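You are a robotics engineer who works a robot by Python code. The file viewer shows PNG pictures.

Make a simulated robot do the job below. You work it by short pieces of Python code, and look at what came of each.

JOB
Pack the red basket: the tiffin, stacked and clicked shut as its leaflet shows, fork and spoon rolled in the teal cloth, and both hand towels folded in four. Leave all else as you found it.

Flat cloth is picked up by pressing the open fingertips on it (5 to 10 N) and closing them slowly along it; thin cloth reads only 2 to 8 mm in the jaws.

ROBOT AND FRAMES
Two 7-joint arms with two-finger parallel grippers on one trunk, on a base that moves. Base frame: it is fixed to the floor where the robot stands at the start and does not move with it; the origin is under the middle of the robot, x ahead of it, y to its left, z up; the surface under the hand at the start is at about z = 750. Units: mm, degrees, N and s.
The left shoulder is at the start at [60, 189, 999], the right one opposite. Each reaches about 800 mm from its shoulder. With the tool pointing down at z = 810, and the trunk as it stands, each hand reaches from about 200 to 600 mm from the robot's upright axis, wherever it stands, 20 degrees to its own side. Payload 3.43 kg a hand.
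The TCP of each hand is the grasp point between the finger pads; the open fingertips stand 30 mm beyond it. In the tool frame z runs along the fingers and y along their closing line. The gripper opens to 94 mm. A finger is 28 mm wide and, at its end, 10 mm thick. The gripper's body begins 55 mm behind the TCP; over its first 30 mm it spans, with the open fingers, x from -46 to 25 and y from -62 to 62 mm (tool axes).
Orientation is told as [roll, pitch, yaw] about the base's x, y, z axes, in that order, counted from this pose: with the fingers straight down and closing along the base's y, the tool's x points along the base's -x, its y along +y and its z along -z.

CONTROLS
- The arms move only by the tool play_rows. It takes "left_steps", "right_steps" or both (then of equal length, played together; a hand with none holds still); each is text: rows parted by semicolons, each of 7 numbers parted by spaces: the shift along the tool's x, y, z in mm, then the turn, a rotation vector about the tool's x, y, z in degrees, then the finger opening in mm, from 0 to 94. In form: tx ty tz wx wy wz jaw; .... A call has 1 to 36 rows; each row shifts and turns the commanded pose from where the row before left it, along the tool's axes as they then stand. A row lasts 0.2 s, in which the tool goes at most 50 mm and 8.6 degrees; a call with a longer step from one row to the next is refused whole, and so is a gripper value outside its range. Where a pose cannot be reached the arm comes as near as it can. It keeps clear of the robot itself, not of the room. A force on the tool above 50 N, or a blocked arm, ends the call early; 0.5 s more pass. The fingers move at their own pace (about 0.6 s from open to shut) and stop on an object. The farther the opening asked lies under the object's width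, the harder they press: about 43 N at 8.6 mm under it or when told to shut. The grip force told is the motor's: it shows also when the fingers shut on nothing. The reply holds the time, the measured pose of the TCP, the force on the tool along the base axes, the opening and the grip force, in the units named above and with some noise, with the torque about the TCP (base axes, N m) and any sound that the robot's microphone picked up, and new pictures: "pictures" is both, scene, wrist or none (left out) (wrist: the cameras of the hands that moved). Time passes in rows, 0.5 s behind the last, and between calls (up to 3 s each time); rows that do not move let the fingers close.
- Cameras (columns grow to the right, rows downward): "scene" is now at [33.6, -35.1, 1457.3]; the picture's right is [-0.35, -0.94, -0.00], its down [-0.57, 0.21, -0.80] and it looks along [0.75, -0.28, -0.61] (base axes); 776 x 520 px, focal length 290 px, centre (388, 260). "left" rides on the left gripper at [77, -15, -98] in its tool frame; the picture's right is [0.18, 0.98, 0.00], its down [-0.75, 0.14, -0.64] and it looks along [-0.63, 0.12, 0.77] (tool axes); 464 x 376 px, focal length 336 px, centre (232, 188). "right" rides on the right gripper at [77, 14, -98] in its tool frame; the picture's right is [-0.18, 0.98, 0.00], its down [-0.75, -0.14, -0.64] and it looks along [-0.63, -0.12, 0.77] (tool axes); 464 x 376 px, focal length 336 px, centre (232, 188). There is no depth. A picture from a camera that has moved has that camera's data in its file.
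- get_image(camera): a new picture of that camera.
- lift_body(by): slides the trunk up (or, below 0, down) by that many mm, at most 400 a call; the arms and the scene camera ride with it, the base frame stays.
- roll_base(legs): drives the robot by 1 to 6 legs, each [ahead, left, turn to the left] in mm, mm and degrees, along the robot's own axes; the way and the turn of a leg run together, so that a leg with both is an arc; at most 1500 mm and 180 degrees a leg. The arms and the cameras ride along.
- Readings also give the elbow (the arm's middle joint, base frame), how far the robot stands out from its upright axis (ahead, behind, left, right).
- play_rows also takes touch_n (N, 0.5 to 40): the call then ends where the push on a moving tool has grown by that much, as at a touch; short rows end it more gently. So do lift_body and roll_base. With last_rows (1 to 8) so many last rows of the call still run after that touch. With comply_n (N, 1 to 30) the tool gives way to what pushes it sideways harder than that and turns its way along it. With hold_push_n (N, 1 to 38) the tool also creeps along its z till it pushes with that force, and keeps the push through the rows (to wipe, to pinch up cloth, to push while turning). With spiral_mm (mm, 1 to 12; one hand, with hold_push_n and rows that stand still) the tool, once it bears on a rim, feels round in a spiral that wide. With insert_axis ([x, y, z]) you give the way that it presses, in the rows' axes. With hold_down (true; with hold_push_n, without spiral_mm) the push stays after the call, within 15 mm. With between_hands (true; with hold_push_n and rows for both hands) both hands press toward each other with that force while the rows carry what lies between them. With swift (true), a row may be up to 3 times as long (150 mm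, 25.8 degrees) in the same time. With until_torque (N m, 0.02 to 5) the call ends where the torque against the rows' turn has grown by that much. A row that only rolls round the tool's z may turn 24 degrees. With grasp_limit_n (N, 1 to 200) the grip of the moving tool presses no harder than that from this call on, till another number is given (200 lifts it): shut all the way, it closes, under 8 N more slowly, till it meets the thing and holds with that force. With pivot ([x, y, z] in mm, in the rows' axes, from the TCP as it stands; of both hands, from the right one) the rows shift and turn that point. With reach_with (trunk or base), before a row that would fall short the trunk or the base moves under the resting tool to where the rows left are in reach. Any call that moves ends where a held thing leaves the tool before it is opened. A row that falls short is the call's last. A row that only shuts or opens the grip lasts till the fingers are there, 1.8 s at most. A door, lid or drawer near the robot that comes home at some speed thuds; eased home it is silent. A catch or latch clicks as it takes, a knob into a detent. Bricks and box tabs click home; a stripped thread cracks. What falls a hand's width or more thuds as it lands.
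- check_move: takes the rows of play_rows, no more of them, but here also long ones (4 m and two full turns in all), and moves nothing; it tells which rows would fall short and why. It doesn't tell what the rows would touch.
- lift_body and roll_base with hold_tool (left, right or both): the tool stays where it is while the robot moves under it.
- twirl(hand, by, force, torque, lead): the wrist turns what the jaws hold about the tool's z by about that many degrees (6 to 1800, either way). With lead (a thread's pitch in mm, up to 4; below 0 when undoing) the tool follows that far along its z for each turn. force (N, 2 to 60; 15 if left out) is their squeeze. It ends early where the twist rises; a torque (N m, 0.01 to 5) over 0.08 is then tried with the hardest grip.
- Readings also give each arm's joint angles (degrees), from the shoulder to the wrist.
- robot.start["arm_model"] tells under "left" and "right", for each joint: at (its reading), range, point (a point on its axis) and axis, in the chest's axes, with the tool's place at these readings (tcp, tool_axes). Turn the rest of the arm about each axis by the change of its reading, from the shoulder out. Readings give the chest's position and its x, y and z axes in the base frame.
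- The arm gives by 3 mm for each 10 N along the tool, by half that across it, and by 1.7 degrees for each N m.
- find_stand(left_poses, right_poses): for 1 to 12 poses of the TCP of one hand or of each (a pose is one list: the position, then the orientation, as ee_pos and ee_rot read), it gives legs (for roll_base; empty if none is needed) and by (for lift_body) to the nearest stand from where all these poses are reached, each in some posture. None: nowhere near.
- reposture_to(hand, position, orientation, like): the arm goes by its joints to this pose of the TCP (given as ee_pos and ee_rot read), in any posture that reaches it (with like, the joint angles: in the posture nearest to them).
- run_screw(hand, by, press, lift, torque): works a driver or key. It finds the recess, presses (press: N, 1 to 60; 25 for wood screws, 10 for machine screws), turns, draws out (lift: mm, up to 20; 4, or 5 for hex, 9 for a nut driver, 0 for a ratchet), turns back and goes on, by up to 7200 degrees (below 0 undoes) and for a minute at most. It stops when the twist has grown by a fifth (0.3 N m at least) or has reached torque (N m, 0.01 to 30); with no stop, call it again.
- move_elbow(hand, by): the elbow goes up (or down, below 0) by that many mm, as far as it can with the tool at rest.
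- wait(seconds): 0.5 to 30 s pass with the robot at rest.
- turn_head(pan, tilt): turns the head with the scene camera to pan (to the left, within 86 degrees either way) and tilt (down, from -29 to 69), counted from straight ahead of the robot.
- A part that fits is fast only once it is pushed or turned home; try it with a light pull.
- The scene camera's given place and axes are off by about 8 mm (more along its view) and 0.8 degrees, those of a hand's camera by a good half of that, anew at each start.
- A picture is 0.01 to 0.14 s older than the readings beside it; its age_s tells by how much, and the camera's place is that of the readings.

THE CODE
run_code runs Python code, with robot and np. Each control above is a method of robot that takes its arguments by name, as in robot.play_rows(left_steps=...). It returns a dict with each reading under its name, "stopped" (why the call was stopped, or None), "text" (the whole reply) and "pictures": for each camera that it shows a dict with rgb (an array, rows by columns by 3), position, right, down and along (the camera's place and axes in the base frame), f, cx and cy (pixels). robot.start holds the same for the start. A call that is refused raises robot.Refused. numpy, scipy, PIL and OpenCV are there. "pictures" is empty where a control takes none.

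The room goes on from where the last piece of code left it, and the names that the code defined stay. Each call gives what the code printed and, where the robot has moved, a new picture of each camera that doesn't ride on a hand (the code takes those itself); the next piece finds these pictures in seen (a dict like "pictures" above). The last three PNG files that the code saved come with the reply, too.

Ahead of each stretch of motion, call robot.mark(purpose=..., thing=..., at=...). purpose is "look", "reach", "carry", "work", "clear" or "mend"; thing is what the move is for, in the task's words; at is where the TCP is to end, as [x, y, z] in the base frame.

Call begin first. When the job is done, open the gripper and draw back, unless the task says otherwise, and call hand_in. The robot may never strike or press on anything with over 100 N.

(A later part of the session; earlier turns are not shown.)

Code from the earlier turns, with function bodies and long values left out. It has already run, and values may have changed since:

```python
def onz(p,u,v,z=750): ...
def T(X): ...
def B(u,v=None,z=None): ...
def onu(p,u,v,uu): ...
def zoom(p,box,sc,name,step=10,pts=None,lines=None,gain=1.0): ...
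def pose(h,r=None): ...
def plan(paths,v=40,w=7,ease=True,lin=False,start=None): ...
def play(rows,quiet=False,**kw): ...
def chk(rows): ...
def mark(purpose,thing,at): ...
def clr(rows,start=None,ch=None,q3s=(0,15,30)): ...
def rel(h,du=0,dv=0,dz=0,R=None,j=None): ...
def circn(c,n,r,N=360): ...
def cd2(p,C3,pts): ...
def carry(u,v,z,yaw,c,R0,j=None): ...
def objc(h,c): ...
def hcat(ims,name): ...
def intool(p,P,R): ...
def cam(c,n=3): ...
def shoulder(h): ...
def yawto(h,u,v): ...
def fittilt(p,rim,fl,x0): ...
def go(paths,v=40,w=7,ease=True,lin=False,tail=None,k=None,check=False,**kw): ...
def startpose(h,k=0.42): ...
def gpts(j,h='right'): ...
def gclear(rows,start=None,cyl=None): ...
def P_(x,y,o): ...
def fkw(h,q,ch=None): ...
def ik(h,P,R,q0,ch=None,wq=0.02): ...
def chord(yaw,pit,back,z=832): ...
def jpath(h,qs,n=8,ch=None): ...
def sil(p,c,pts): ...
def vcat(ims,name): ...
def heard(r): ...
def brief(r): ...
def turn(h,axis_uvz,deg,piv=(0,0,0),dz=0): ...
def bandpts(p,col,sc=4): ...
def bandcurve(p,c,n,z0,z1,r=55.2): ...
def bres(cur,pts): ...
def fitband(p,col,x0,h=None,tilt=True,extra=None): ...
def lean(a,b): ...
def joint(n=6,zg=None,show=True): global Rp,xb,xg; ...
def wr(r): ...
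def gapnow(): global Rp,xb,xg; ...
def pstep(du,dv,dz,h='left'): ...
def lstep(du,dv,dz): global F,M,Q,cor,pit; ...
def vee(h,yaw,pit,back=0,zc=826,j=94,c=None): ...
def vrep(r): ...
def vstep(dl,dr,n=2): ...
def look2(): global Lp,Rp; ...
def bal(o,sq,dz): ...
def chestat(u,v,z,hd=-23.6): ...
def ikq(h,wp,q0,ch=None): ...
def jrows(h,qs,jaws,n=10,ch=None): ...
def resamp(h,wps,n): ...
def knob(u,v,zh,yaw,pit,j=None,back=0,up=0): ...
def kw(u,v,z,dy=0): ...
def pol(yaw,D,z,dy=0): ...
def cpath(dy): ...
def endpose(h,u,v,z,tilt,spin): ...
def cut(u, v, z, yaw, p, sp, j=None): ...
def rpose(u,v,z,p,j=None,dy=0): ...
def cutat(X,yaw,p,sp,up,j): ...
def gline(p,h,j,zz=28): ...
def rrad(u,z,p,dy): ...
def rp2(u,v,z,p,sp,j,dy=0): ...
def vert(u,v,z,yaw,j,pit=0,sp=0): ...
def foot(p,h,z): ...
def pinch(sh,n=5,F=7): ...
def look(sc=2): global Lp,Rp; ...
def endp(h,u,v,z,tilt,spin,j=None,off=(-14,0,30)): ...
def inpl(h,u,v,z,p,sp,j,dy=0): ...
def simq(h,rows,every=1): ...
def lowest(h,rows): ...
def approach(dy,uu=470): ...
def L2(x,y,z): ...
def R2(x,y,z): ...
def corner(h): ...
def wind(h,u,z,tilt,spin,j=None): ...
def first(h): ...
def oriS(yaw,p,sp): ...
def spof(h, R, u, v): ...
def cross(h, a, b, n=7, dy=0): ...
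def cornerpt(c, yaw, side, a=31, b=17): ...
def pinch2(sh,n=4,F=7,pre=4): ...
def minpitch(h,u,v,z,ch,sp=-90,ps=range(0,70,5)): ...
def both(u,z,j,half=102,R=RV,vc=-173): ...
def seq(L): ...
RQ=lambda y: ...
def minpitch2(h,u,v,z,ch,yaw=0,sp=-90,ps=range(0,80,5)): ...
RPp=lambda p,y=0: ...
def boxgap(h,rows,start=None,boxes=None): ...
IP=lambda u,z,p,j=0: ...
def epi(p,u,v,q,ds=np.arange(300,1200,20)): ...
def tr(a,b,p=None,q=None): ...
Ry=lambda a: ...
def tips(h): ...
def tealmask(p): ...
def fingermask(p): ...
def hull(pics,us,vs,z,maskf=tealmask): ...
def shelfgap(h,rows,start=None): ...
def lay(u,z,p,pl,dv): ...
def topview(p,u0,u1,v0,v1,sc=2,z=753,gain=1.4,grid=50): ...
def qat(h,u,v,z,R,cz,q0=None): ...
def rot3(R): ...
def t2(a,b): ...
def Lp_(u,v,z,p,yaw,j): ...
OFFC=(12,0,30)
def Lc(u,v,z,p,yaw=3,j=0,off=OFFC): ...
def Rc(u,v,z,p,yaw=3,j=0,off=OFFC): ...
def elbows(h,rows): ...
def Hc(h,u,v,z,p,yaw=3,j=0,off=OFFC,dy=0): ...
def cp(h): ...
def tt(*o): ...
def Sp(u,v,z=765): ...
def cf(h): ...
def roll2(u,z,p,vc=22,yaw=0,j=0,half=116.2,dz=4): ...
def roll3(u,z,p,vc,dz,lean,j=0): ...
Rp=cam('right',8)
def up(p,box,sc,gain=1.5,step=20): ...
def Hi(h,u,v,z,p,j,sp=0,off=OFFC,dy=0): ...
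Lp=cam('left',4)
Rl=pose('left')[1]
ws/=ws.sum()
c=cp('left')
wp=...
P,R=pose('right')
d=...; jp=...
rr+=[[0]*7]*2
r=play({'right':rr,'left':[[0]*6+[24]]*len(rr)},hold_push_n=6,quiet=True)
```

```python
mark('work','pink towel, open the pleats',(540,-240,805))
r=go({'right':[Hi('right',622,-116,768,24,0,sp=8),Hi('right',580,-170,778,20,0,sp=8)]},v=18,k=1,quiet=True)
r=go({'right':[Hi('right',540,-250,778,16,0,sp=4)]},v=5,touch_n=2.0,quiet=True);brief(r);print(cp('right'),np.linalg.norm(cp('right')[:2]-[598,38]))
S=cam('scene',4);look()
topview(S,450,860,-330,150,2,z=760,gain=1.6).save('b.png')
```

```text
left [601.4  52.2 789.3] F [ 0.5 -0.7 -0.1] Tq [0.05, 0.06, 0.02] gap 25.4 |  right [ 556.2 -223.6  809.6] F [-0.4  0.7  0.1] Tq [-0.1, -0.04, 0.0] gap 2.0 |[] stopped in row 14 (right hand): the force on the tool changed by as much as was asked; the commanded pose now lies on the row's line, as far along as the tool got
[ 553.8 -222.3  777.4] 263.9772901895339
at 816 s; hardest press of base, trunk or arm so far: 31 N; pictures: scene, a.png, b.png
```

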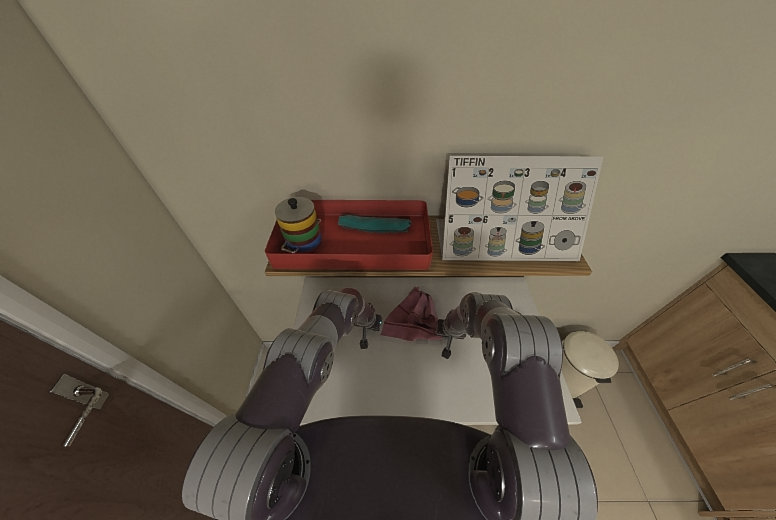

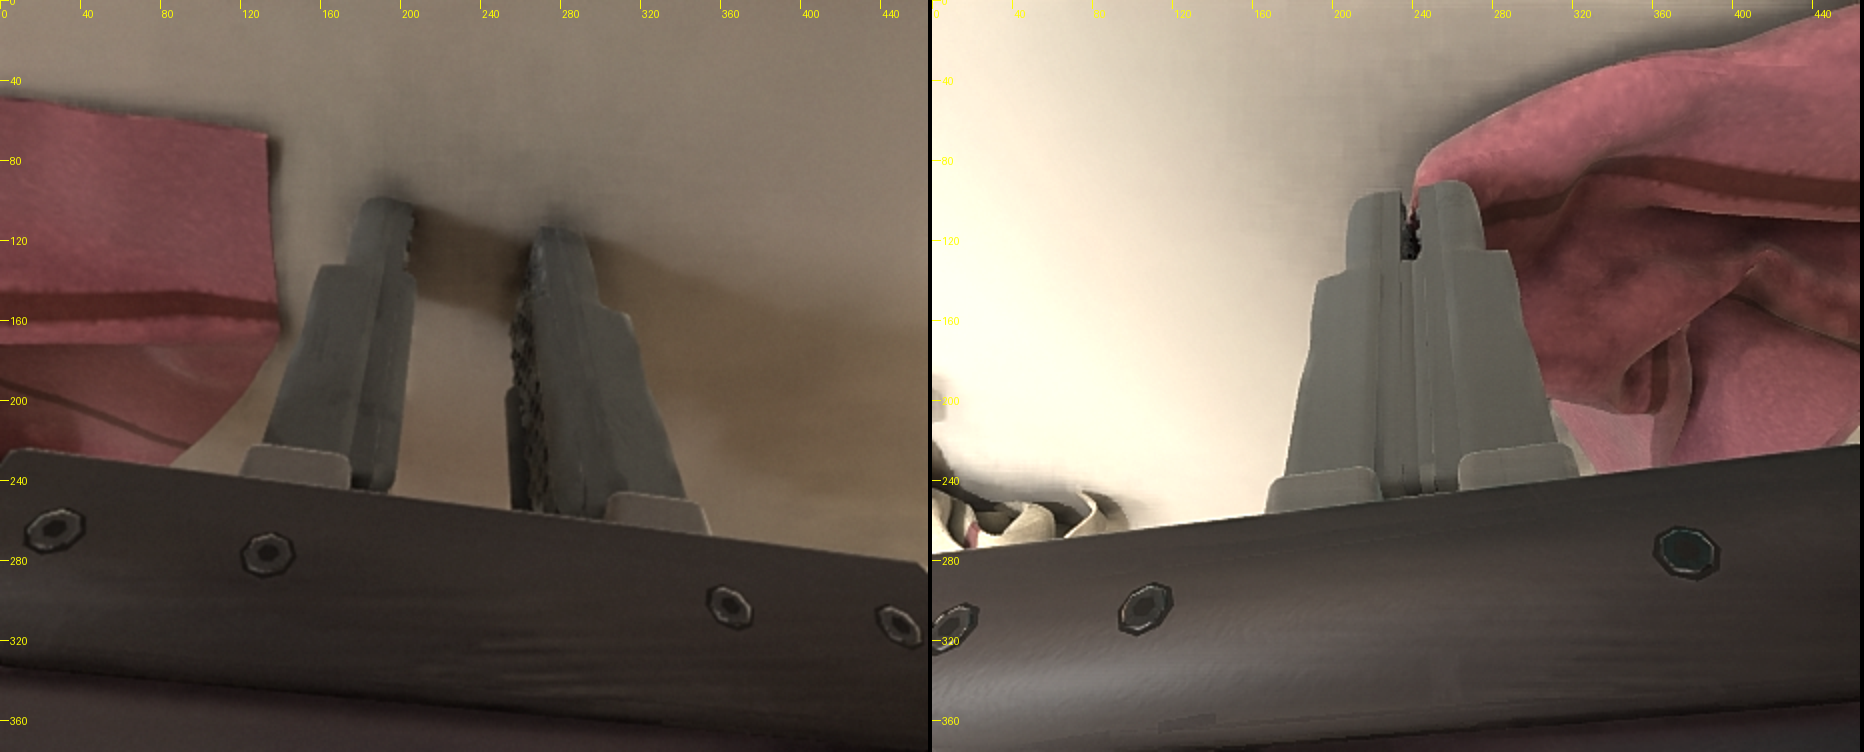

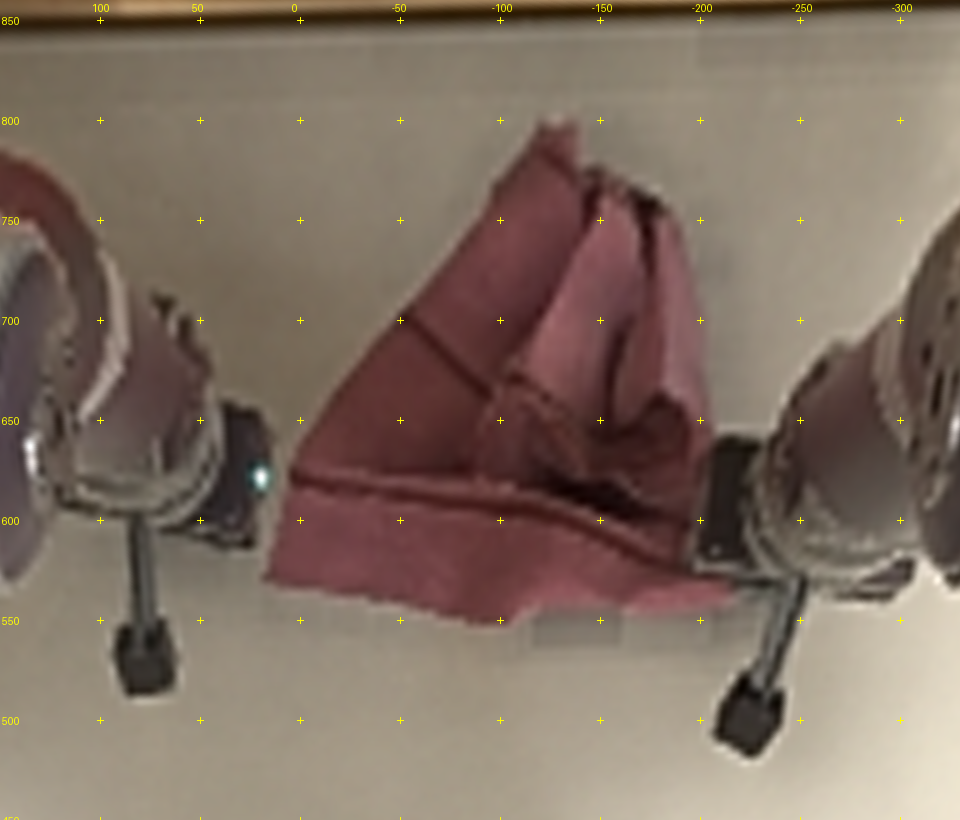

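```python
c=T(onz(Lp,134,66,758));e=T(onz(Lp,60,56,758));s_=T(onz(Lp,137,140,759));print(c,e,s_)
ed=(e-c)[:2]/np.linalg.norm((e-c)[:2]);sd=np.array([-ed[1],ed[0]]);sd*=np.sign(sd[0]);print(ed,sd)
g=c[:2]+ed*22+sd*3;print(g)
mark('reach','pink towel, left corner',(g[0]+8,g[1],790))
r=go({'left':[Hi('left',594,45,772,17,24),Hi('left',g[0]+3,g[1]+6,776,14,24),Hi('left',g[0],g[1],761,13,24)]},v=16,check=True,quiet=True)
y=np.radians(yawto('left',*g))
r=pinch2({'left':(np.sin(y),-np.cos(y))},n=2,pre=3,F=7);brief(r);print(cp('left'),cp('right'))
Lp=cam('left',4)
zoom(Lp,(0,0,464,280),2.2,'a.png',step=20,gain=1.8)
```

```text
[576.   15.3 758. ] [571.7 -11.  758. ] [616.6   4.6 759. ]
[-0.2 -1. ] [ 1.  -0.2]
[575.4  -6.9]
left clear min 40 at row 1 of 7, end 49; wrist dist max 565
  left [579.2 -17.8 788.9] F [1.  0.9 6.7] Tq [0.13, 0.06, 0.0] gap 2.0 |  right [ 555.9 -223.8  809.7] F [-0.3  0.5  0. ] Tq [-0.06, -0.04, 0.01] gap 2.0 |[] 
[574.6 -16.1 757. ] [ 553.4 -222.4  777.5]
at 819 s; hardest press of base, trunk or arm so far: 31 N; pictures: scene, a.png
```

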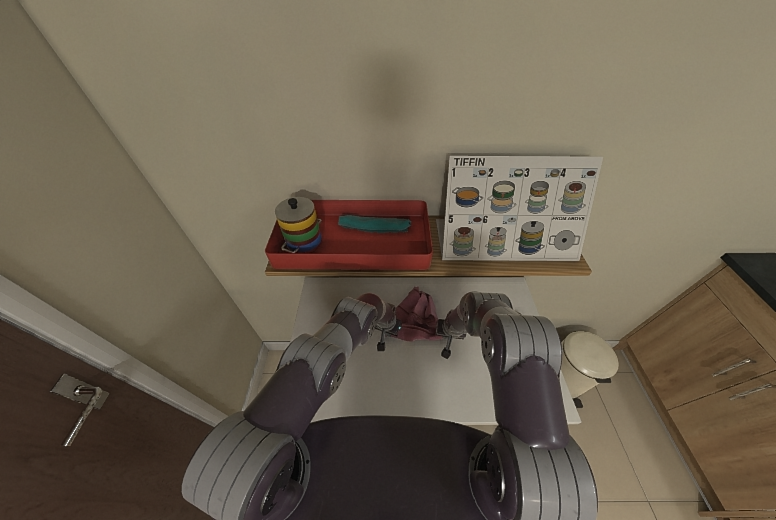

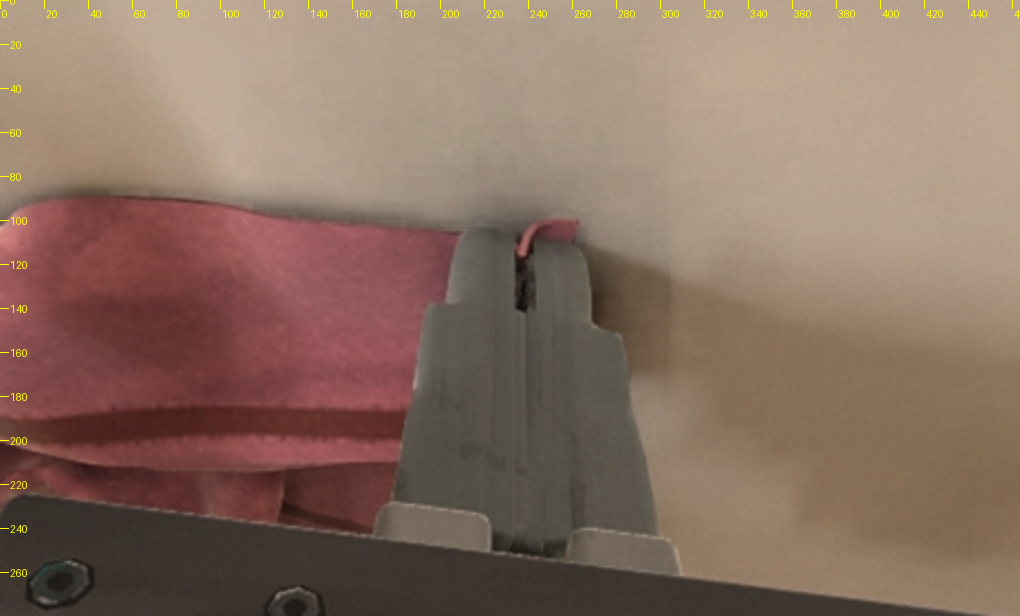

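```python
def two(u,z,p,vc=-50,half=111,yaw=0,j=0,off=OFFC,du=0,dz=3):
    return {'left':Hc('left',u+du,vc+half,z+dz,p,yaw,j,off),'right':Hc('right',u-du,vc-half,z,p,yaw,j,off)}
wp=seq([two(545,790,14,-112,107,du=8),two(470,860,12,-90,110),two(430,1000,10,-65),two(420,1130,12,-50),two(420,1215,15,-50)])
mark('carry','pink towel',(430,-161,1245))
st={h:startpose(h) for h in wp}
rows=plan(wp,v=32,w=6,start=st);c=chk(rows);clr(rows,start=st)
for h in rows: simq(h,rows[h],3)
if 'every row' in c['text']:
    r=play(rows);brief(r)
    S=cam('scene',4);look()
    zoom(S,(310,240,490,400),5.5,'b.png',step=10,gain=1.6)
```

```text
20 rows: every row is in reach
left clear min 50 at row 1 of 20, end 193; wrist dist max 568
right clear min 66 at row 1 of 20, end 194; wrist dist max 503
left [[-1, 17, 5], [1, 6, 19], [-1, -6, 22], [-1, -8, 21], [-5, -1, 24], [1, 11, 17], [0, 26, 17]] [-17, 7, 2, 128, 0, 28, 17]
right [[5, 3, -1], [0, 4, -1], [-1, -1, 2], [0, 0, 3], [0, 8, 6], [0, 19, 8], [0, 32, 8]] [-9, -18, 42, 107, 0, 34, 8]
left uvz [ 421.7   65.3 1249.2] rot [ -4.9 -14.3   0.4] F [ 0.5 -0.9  0. ] Tq [0.06, 0.09, -0.03] gap 2.0 grip 42.8 q [-17.0, 2.1, 11.0, 124.1, 0.9, 27.7, 16.2] elb [ 170.5  144.3 1622.9]
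right uvz [ 422.4 -162.4 1246.9] rot [  2.2 -15.   -0.4] F [-0.2  0.8  0. ] Tq [-0.08, -0.02, -0.02] gap 2.0 grip 43.0 q [-8.7, -12.4, 33.6, 112.5, -0.2, 31.1, 8.8] elb [ 153.  -202.6 1607.9]
  >> left joints allow a turn about the tool's z of: [190.0, -150.0]
  >> right joints allow a turn about the tool's z of: [160.0, -180.0]
  >> hardest press of base, trunk or arm so far: 31 N
  >> stops so far: 3, the hardest at 79 N
  left [ 421.7   65.3 1249.2] F [ 0.5 -0.9  0. ] Tq [0.06, 0.09, -0.03] gap 2.0 |  right [ 422.4 -162.4 1246.9] F [-0.2  0.8  0. ] Tq [-0.08, -0.02, -0.02] gap 2.0 |[]
at 826 s; hardest press of base, trunk or arm so far: 31 N; pictures: scene, a.png, b.png
```

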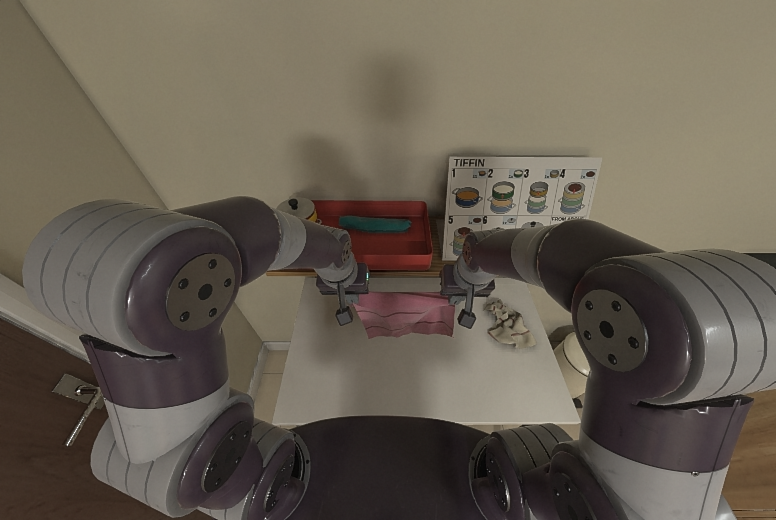

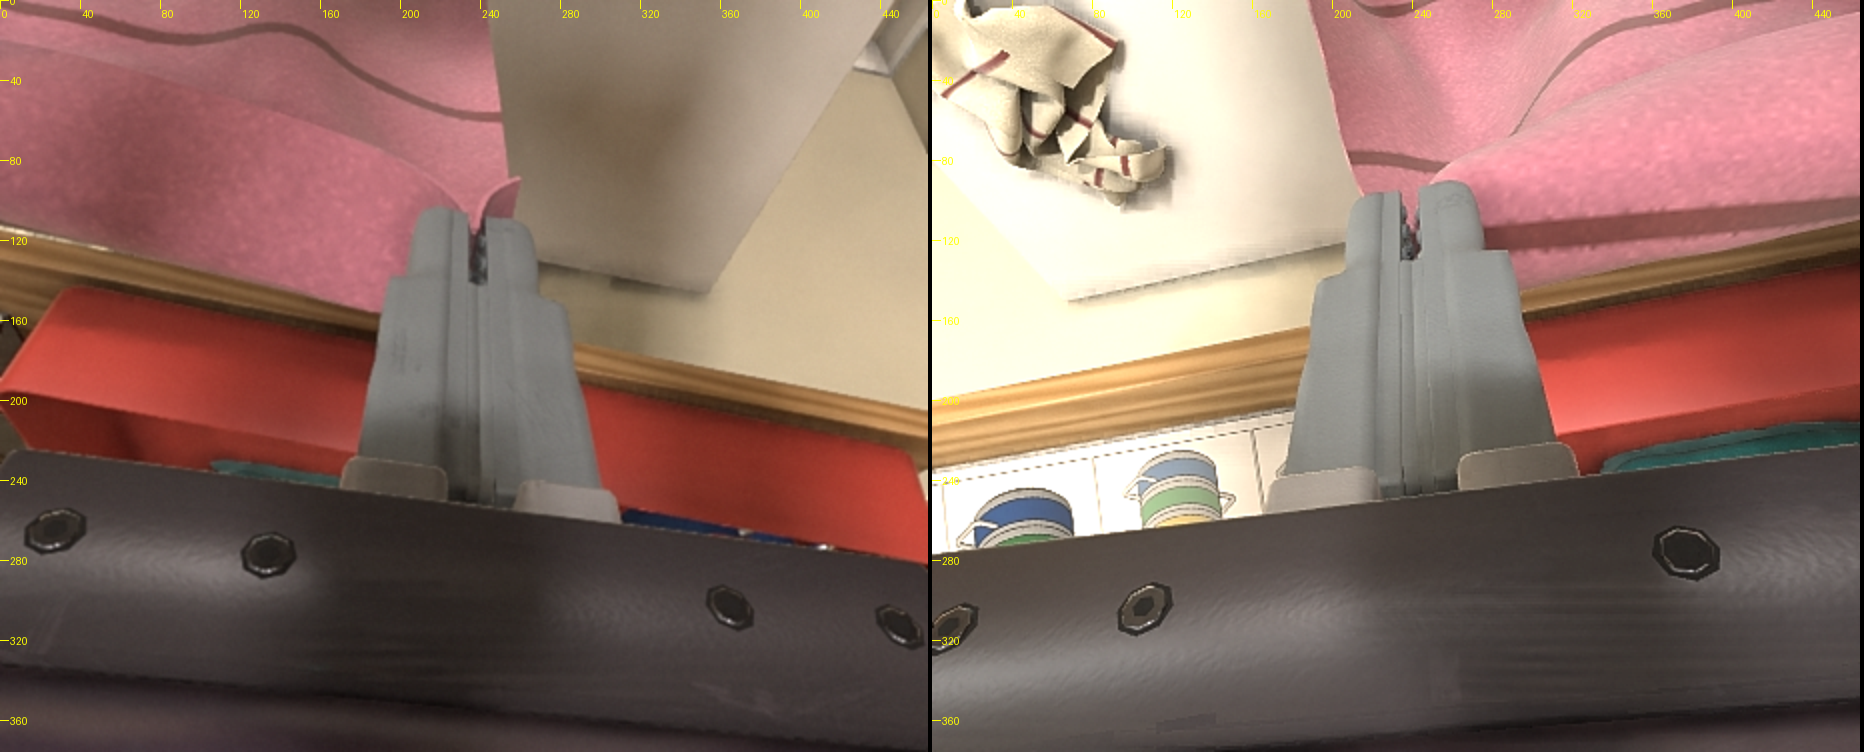

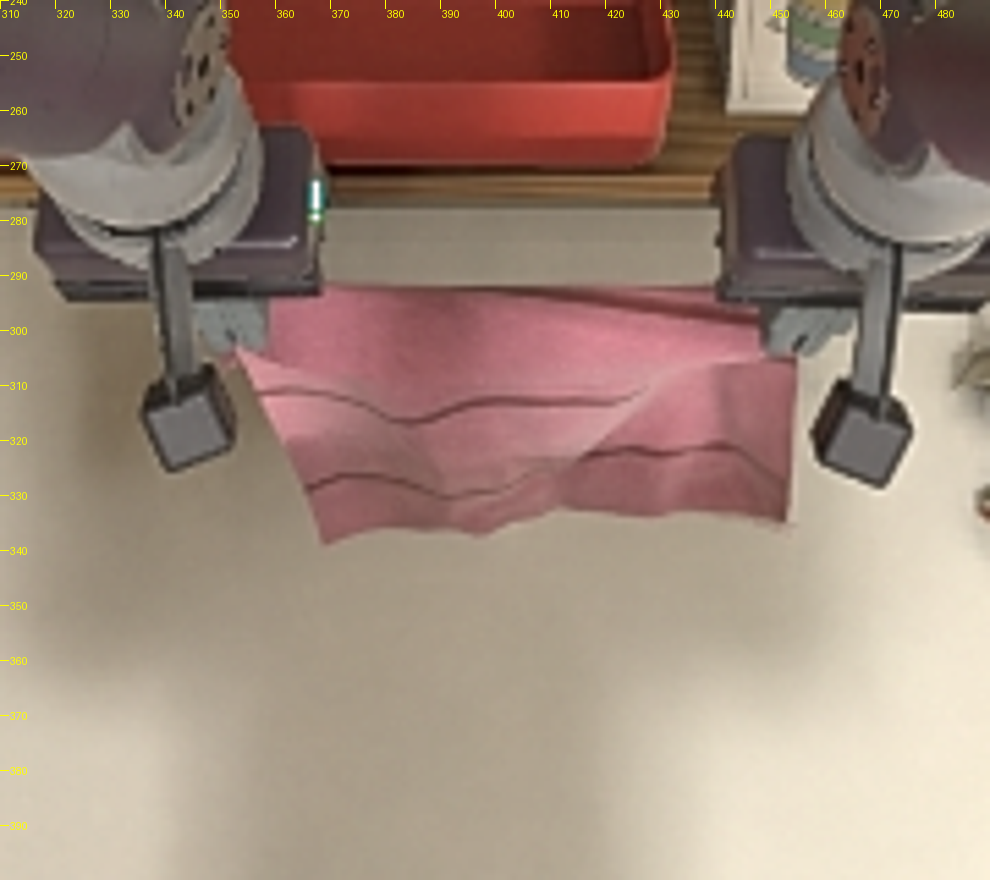

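```python
print(T(np.array(S['position'])))
for px in [(368.5,339),(453.5,335),(365.5,328.5),(452.5,327),(357,311)]:
    print(px,[np.round(T(onu(S,*px,uu))).tolist() for uu in (430,445,460,475)])
print('left stripe2 edge');tt((Lp,250,59),(S,357,311))
print('right stripe2 edge',[np.round(T(onu(Rp,208,78,uu))).tolist() for uu in (430,445,460,475)])
print('top fold',[np.round(T(onz(Lp,100,135,z))).tolist() for z in (1210,1225,1240)])
print(cp('left'),cp('right'))
```

```text
[  52.   -19.6 1777.6]
(368.5, 339) [[430.0, 41.0, 1006.0], [445.0, 44.0, 975.0], [460.0, 46.0, 945.0], [475.0, 48.0, 914.0]]
(453.5, 335) [[430.0, -195.0, 1041.0], [445.0, -202.0, 1012.0], [460.0, -209.0, 983.0], [475.0, -216.0, 953.0]]
(365.5, 328.5) [[430.0, 46.0, 1068.0], [445.0, 49.0, 1039.0], [460.0, 52.0, 1011.0], [475.0, 54.0, 983.0]]
(452.5, 327) [[430.0, -185.0, 1086.0], [445.0, -191.0, 1058.0], [460.0, -198.0, 1031.0], [475.0, -204.0, 1003.0]]
(357, 311) [[430.0, 63.0, 1156.0], [445.0, 66.0, 1131.0], [460.0, 69.0, 1107.0], [475.0, 72.0, 1082.0]]
left stripe2 edge
[ 440.    64.9 1141.6] [1.0, 1.0]
right stripe2 edge [[430.0, -175.0, 1183.0], [445.0, -178.0, 1162.0], [460.0, -181.0, 1141.0], [475.0, -183.0, 1121.0]]
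top fold [[460.0, -4.0, 1210.0], [442.0, 4.0, 1225.0], [424.0, 12.0, 1240.0]]
[ 417.5   62.7 1217.3] [ 418.6 -161.2 1214.8]
at 826 s; hardest press of base, trunk or arm so far: 31 N; pictures: none, as the robot has not moved
```

```python
wp=seq([two(370,1120,6),two(335,1030,2),two(338,1000,2),two(375,978,3),two(440,925,6),two(505,868,10)])
mark('work','pink towel, first fold',(505,-161,900))
rows=plan(wp,v=24,w=6);c=chk(rows);clr(rows)
for h in rows: simq(h,rows[h],3);elbows(h,rows[h]);shelfgap(h,rows[h])
```

```text
20 rows: every row is in reach
left clear min 69 at row 19 of 20, end 69; wrist dist max 445
right clear min 70 at row 19 of 20, end 70; wrist dist max 439
left [[1, 27, 17], [0, 20, 20], [0, 10, 22], [-1, -1, 24], [-1, 0, 21], [-3, 0, 20], [-4, 0, 19]] [-14, 70, 11, 90, -5, 0, 20]
left elbow,wrist [[176, 143, 1620, 369, 81, 1438], [214, 126, 1602, 361, 73, 1379], [255, 104, 1571, 346, 67, 1316], [303, 81, 1518, 341, 64, 1248], [339, 83, 1475, 386, 66, 1207], [370, 86, 1426, 430, 68, 1161], [395, 91, 1374, 471, 71, 1113]] [399, 91, 1365, 477, 71, 1104]
left gap to shelf [170, 177, 187, 185, 186, 192, 201, 204, 204, 202, 194, 172, 154, 138, 122, 109, 94, 83, 73, 66]
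right [[0, 30, 9], [0, 23, 9], [0, 14, 10], [1, 4, 10], [1, 4, 8], [1, 4, 7], [1, 5, 6]] [-7, 53, 46, 66, 1, 5, 6]
right elbow,wrist [[157, -201, 1606, 368, -169, 1435], [191, -194, 1588, 360, -166, 1376], [230, -185, 1560, 344, -164, 1313], [277, -175, 1510, 340, -163, 1245], [316, -175, 1467, 385, -163, 1204], [347, -176, 1418, 429, -165, 1158], [370, -178, 1363, 470, -166, 1110]] [373, -178, 1353, 476, -166, 1101]
right gap to shelf [169, 177, 187, 186, 187, 193, 202, 204, 204, 202, 195, 172, 154, 138, 123, 109, 96, 85, 74, 67]
at 826 s; hardest press of base, trunk or arm so far: 31 N; pictures: scene
```

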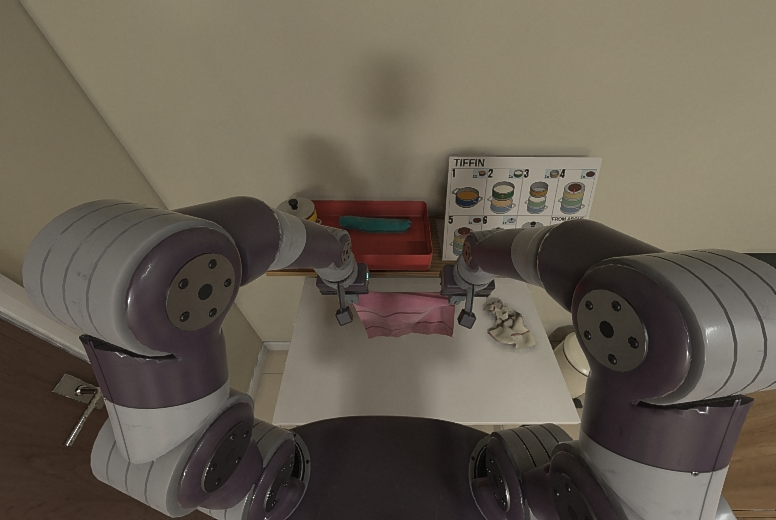

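```python
r=play(rows);brief(r)
S=cam('scene',4);look()
topview(S,280,640,-260,160,2.4,z=757,gain=1.5).save('b.png')
```

```text
left uvz [512.   61.7 902.3] rot [-2.7 -9.3  0.3] F [ 0.3 -0.3 -0.2] Tq [0.01, 0.06, -0.05] gap 2.0 grip 43.0 q [-14.1, 60.0, 29.4, 77.9, 4.5, 2.9, 9.8] elb [ 385.5   94.1 1362.2]
right uvz [ 510.9 -161.7  899.1] rot [ 1.3 -9.8 -0.1] F [-0.6  0.6  0. ] Tq [-0.08, -0.07, -0.02] gap 2.0 grip 43.0 q [-7.0, 53.9, 42.4, 70.3, 1.4, 3.4, 5.4] elb [ 377.7 -177.6 1357.9]
  >> left joints allow a turn about the tool's z of: [180.0, -320.0]
  >> right joints allow a turn about the tool's z of: [330.0, -180.0]
  >> hardest press of base, trunk or arm so far: 31 N
  >> stops so far: 3, the hardest at 79 N
  left [512.   61.7 902.3] F [ 0.3 -0.3 -0.2] Tq [0.01, 0.06, -0.05] gap 2.0 |  right [ 510.9 -161.7  899.1] F [-0.6  0.6  0. ] Tq [-0.08, -0.07, -0.02] gap 2.0 |[]
at 830 s; hardest press of base, trunk or arm so far: 31 N; pictures: scene, a.png, b.png
```

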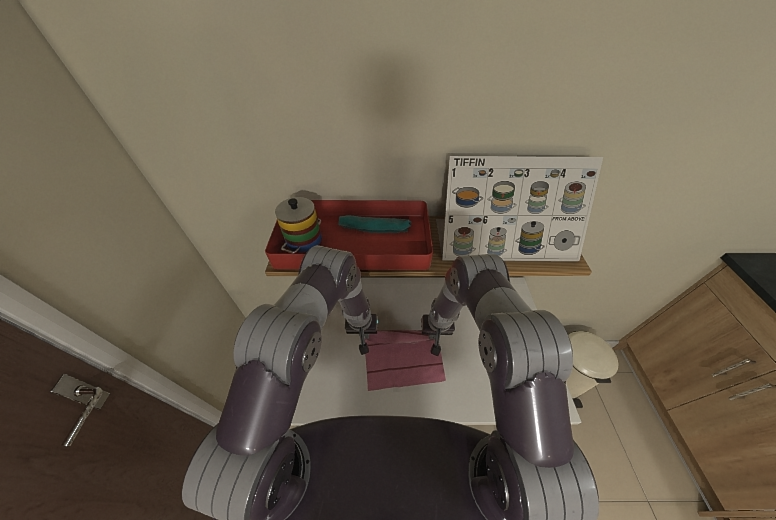

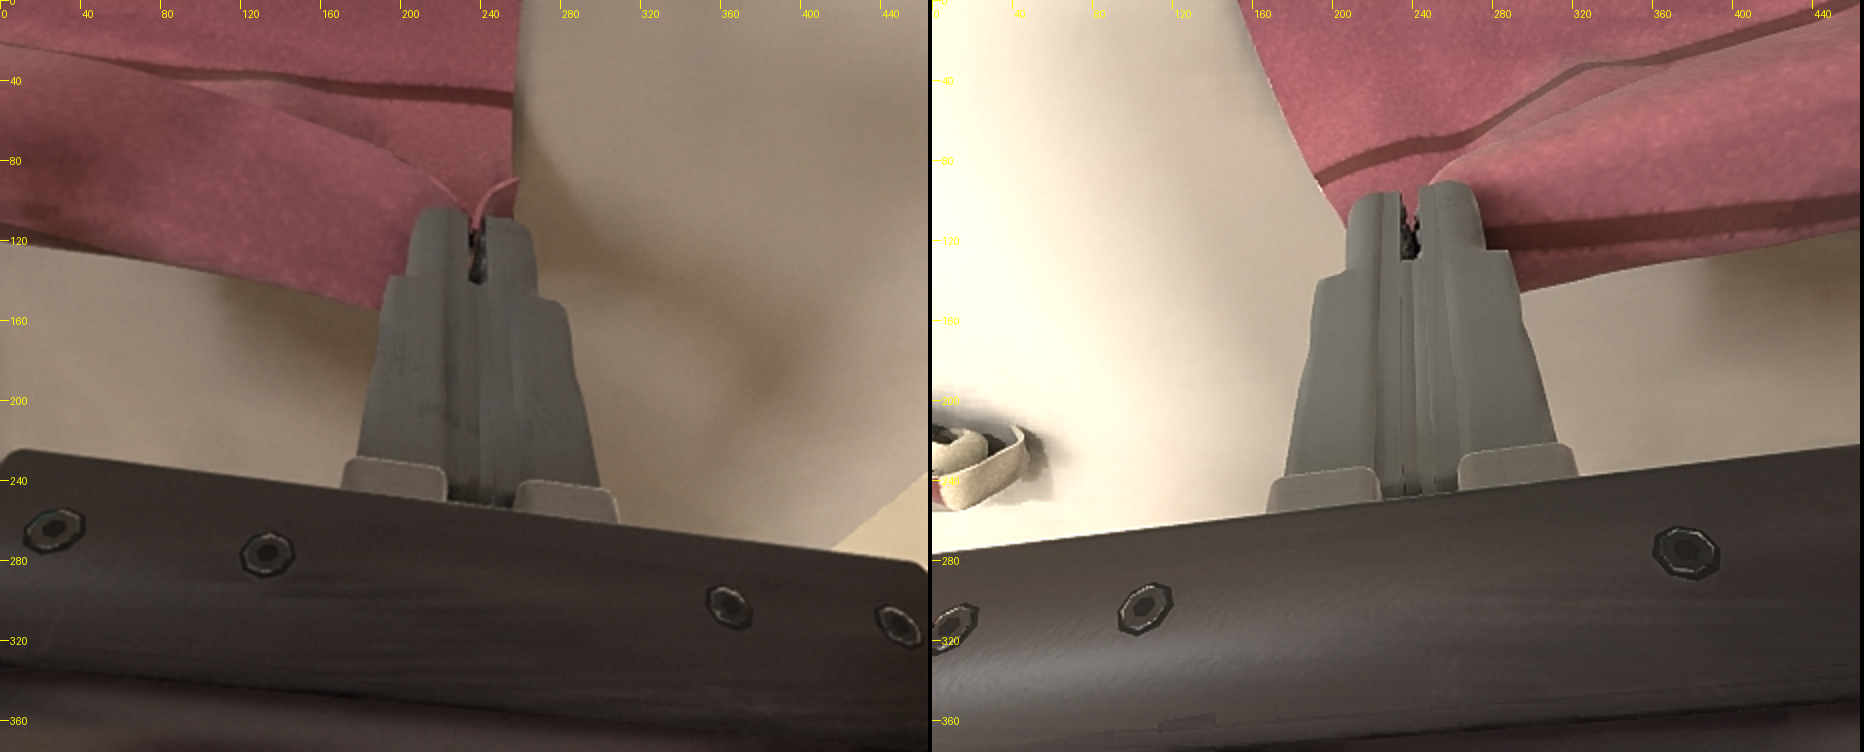

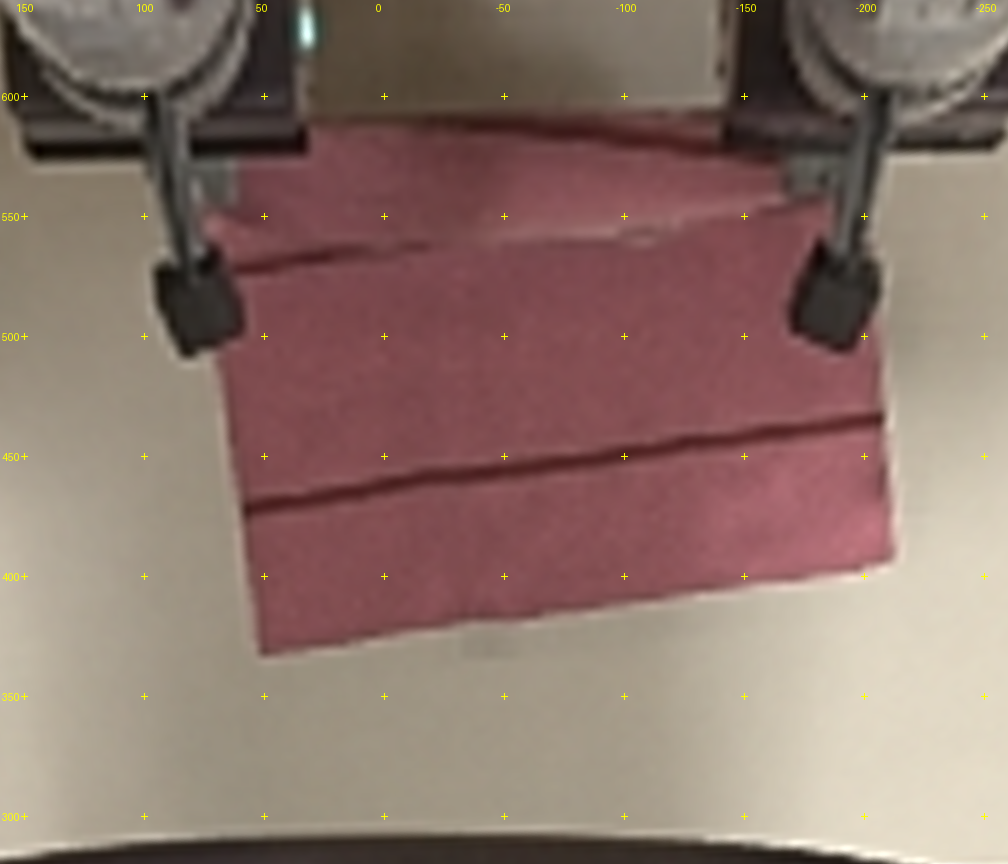

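```python
def pair(Lq,Rq,z,p,yaw,j=0,dz=3,off=OFFC):
    return {'left':Hc('left',Lq[0],Lq[1],z+dz,p,yaw,j,off),'right':Hc('right',Rq[0],Rq[1],z,p,yaw,j,off)}
L0,R0=cp('left')[:2],cp('right')[:2];L9,R9=np.array([381,17.]),np.array([417,-202.5])
arc=[(0.25,868,10),(0.55,852,10),(0.82,822,8),(1,790,6)]
wp=seq([pair(L0+(L9-L0)*f,R0+(R9-R0)*f,z,p,8.4*f) for f,z,p in arc])
r=go(wp,v=16,w=5,check=True);brief(r)
S=cam('scene',4);look()
topview(S,280,640,-260,160,2.4,z=757,gain=1.5).save('b.png')
```

```text
left clear min 75 at row 0 of 12, end 153; wrist dist max 438
right clear min 76 at row 0 of 12, end 128; wrist dist max 431
left uvz [390.3  19.5 822.4] rot [-3.5 -4.9  8.5] F [ 0.5 -0.7 -0.1] Tq [0.05, 0.08, -0.04] gap 2.0 grip 42.9 q [-26.7, 52.3, 71.5, 49.6, -1.0, 0.5, 36.1] elb [ 311.2   59.3 1292.1]
right uvz [ 426.4 -200.9  820.7] rot [-0.9 -5.7  8.7] F [-0.   0.9  0.1] Tq [-0.1, 0.0, -0.04] gap 2.0 grip 43.2 q [-2.0, 62.1, 49.1, 69.6, 1.9, -6.6, -8.6] elb [ 372.8 -201.5 1297. ]
  >> left joints allow a turn about the tool's z of: [360.0, -300.0]
  >> right joints allow a turn about the tool's z of: [340.0, -330.0]
  >> hardest press of base, trunk or arm so far: 31 N
  >> stops so far: 3, the hardest at 79 N
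  left [390.3  19.5 822.4] F [ 0.5 -0.7 -0.1] Tq [0.05, 0.08, -0.04] gap 2.0 |  right [ 426.4 -200.9  820.7] F [-0.   0.9  0.1] Tq [-0.1, 0.0, -0.04] gap 2.0 |[]
at 834 s; hardest press of base, trunk or arm so far: 31 N; pictures: scene, a.png, b.png
```

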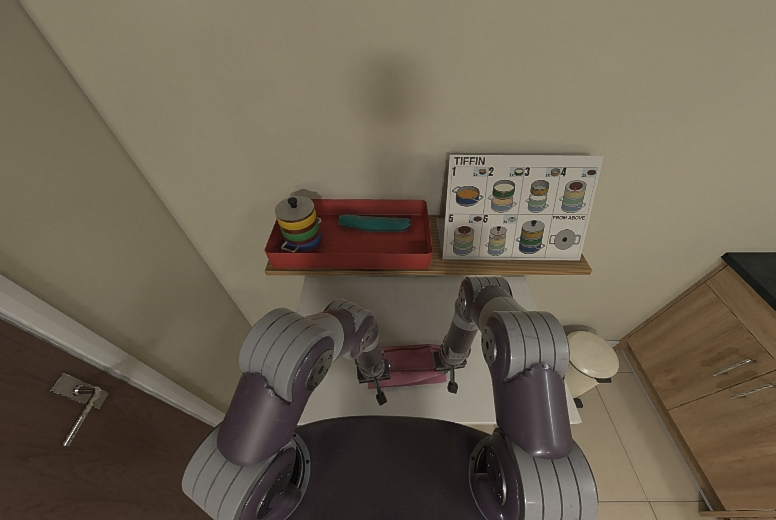

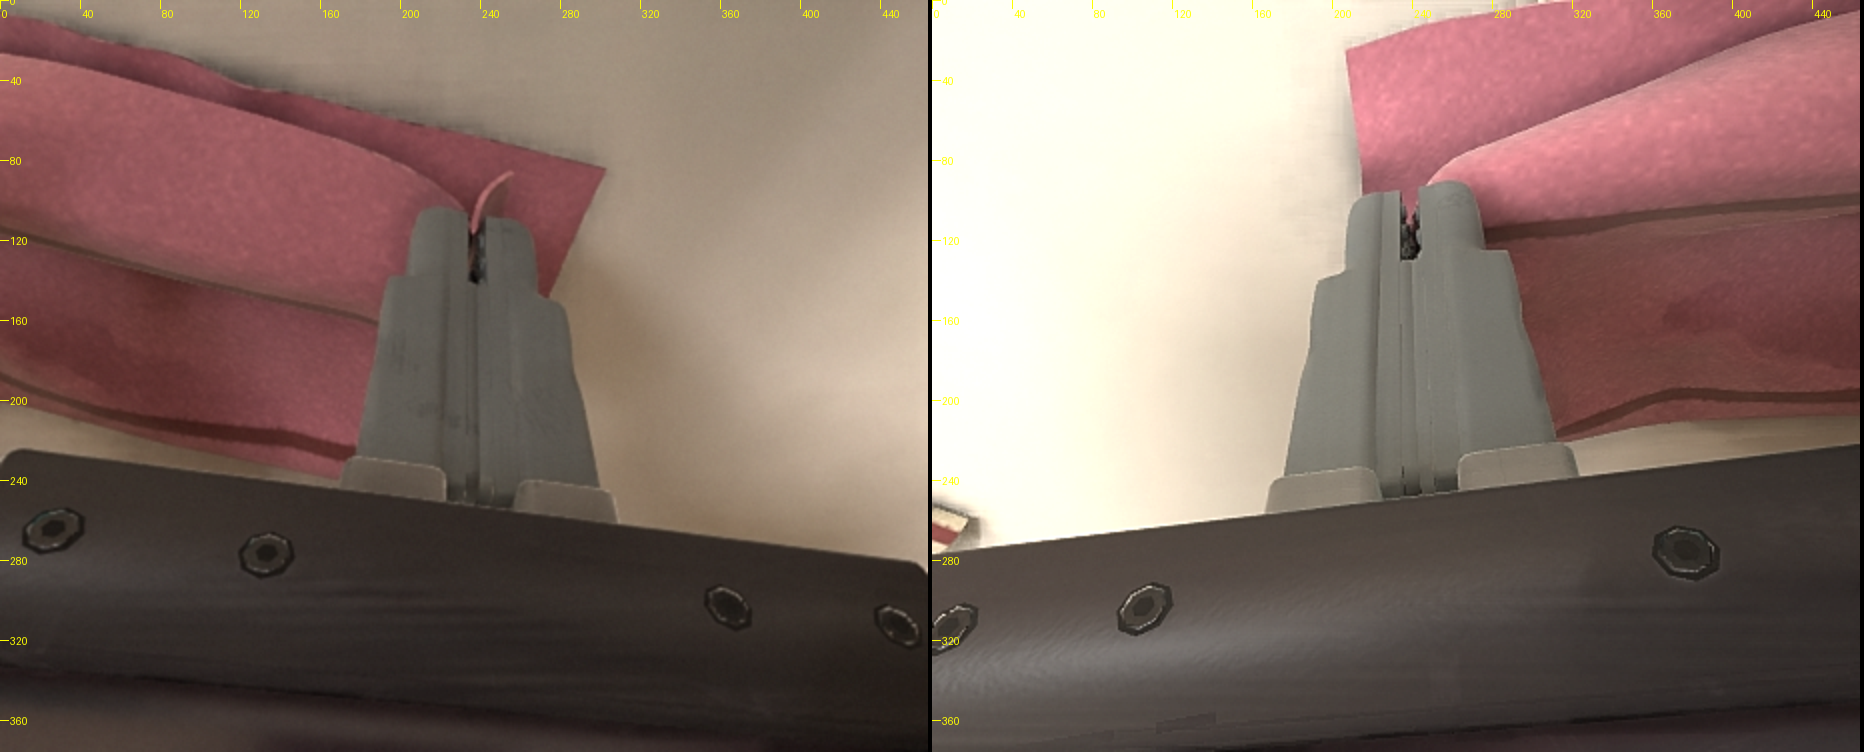

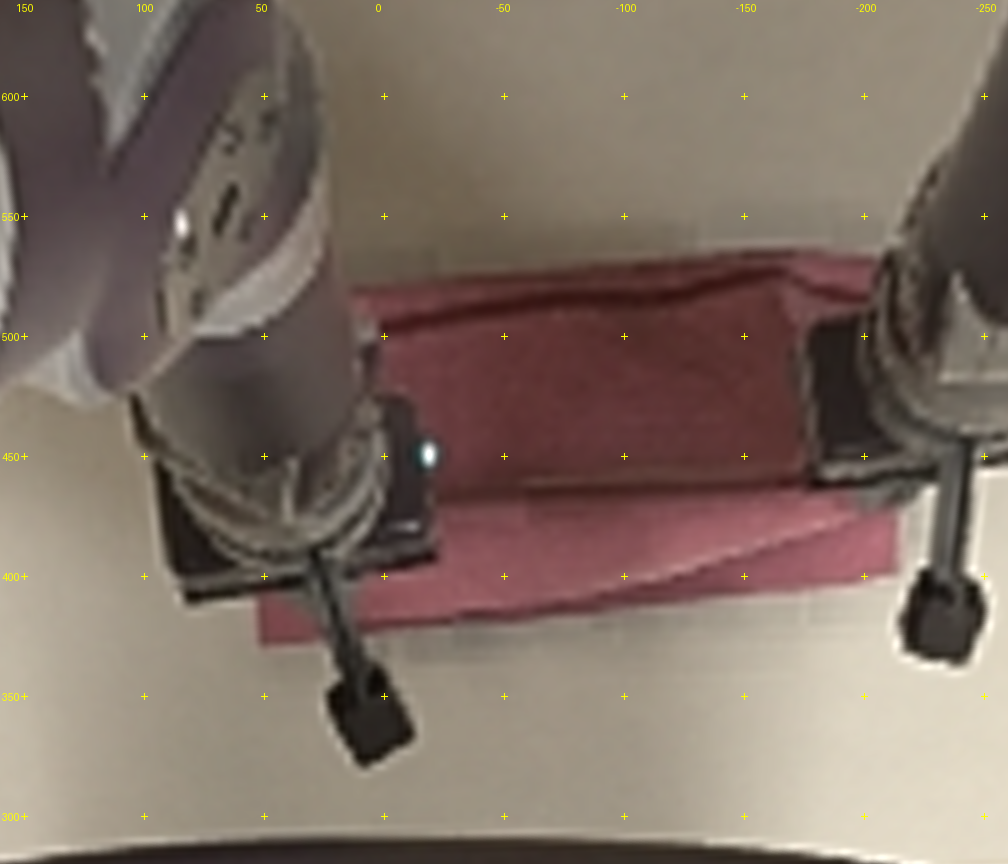

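```python
mark('mend','pink towel, curled corner',(425,-190,835))
wp={'right':[Hc('right',420,-197,798,-8,8),Hc('right',420,-188,806,-28,8)]}
rows=plan(wp,v=12,w=6);c=chk(rows);clr(rows);simq('right',rows['right'],2)
if 'every row' in c['text']:
    r=play(rows)
    S=cam('scene',4);Rp=cam('right',3)
    hcat([zoom(Rp,(0,0,464,280),2,None,step=20,gain=1.2),zoom(S,(390,335,480,400),10,None,step=10,gain=1.5)],'a.png')
```

```text
7 rows: every row is in reach
right clear min 34 at row 6 of 7, end 34; wrist dist max 537
right [[5, -2, -11], [0, 17, -5], [0, 37, -4], [0, 53, -4]] [-4, 87, 21, 48, 0, 53, -4]
right uvz [ 445.  -185.7  827.2] rot [ 2.2 27.8  8.4] F [ 0.1  0.3 -0.2] Tq [-0.06, 0.03, -0.02] gap 2.0 grip 42.9 q [-4.3, 87.5, 15.2, 54.6, 0.2, 50.4, -3.9] elb [ 402.3 -188.9 1245.9]
  >> right joints allow a turn about the tool's z of: [170.0, -160.0]
  >> hardest press of base, trunk or arm so far: 31 N
  >> stops so far: 3, the hardest at 79 N
at 836 s; hardest press of base, trunk or arm so far: 31 N; pictures: scene, a.png
```

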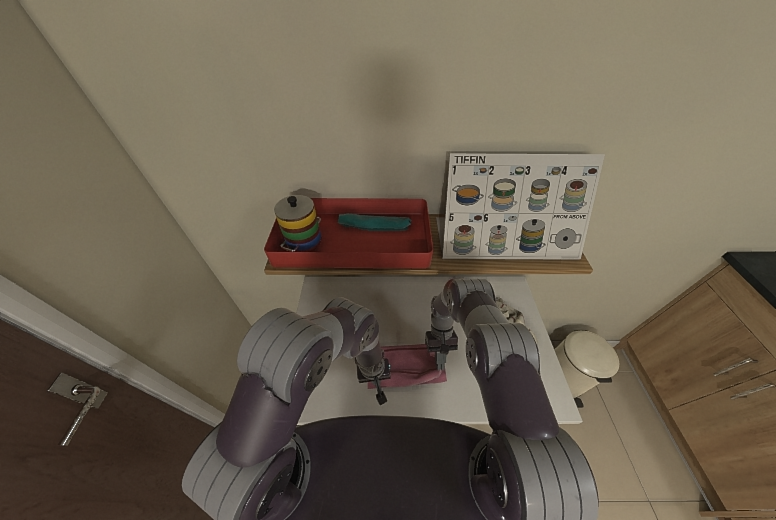

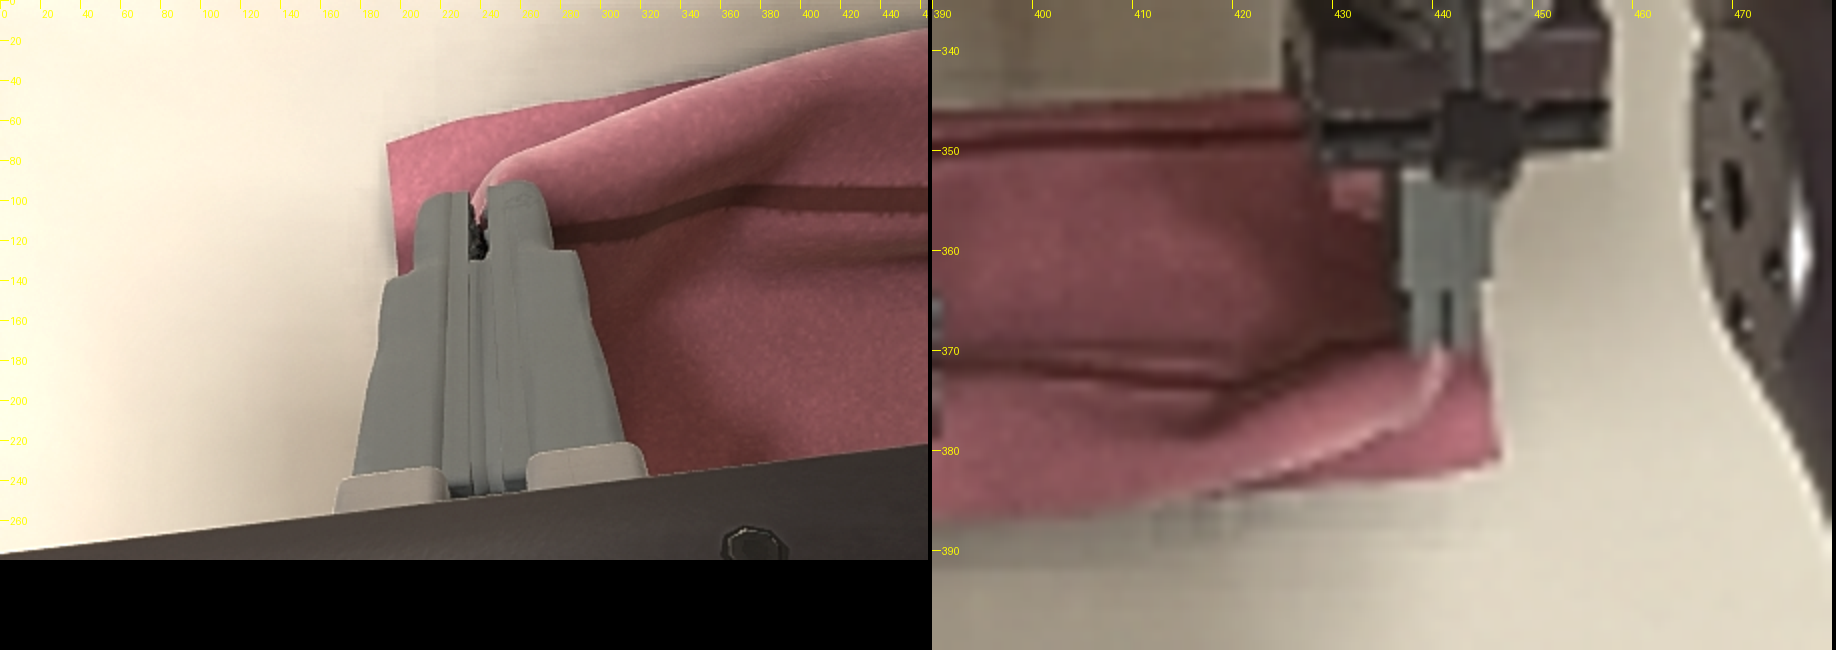

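```python
r=go({'right':[Hc('right',430,-199,796,-24,8)]},v=10,quiet=True)
r=play({'right':[[0,0,0,0,0,0,14],[0,0,-3,0,0,0,26],[0,0,-14,0,0,0,28]]},quiet=True)
r=go({'right':[Hc('right',405,-205,835,0,8,26)]},v=14,w=7,quiet=True)
S=cam('scene',4);Rp=cam('right',3)
hcat([zoom(Rp,(0,0,464,280),2,None,step=20,gain=1.2),topview(S,330,580,-260,90,2.4,z=757,gain=1.5)],'a.png')
```

```text
at 840 s; hardest press of base, trunk or arm so far: 31 N; pictures: scene, a.png
```

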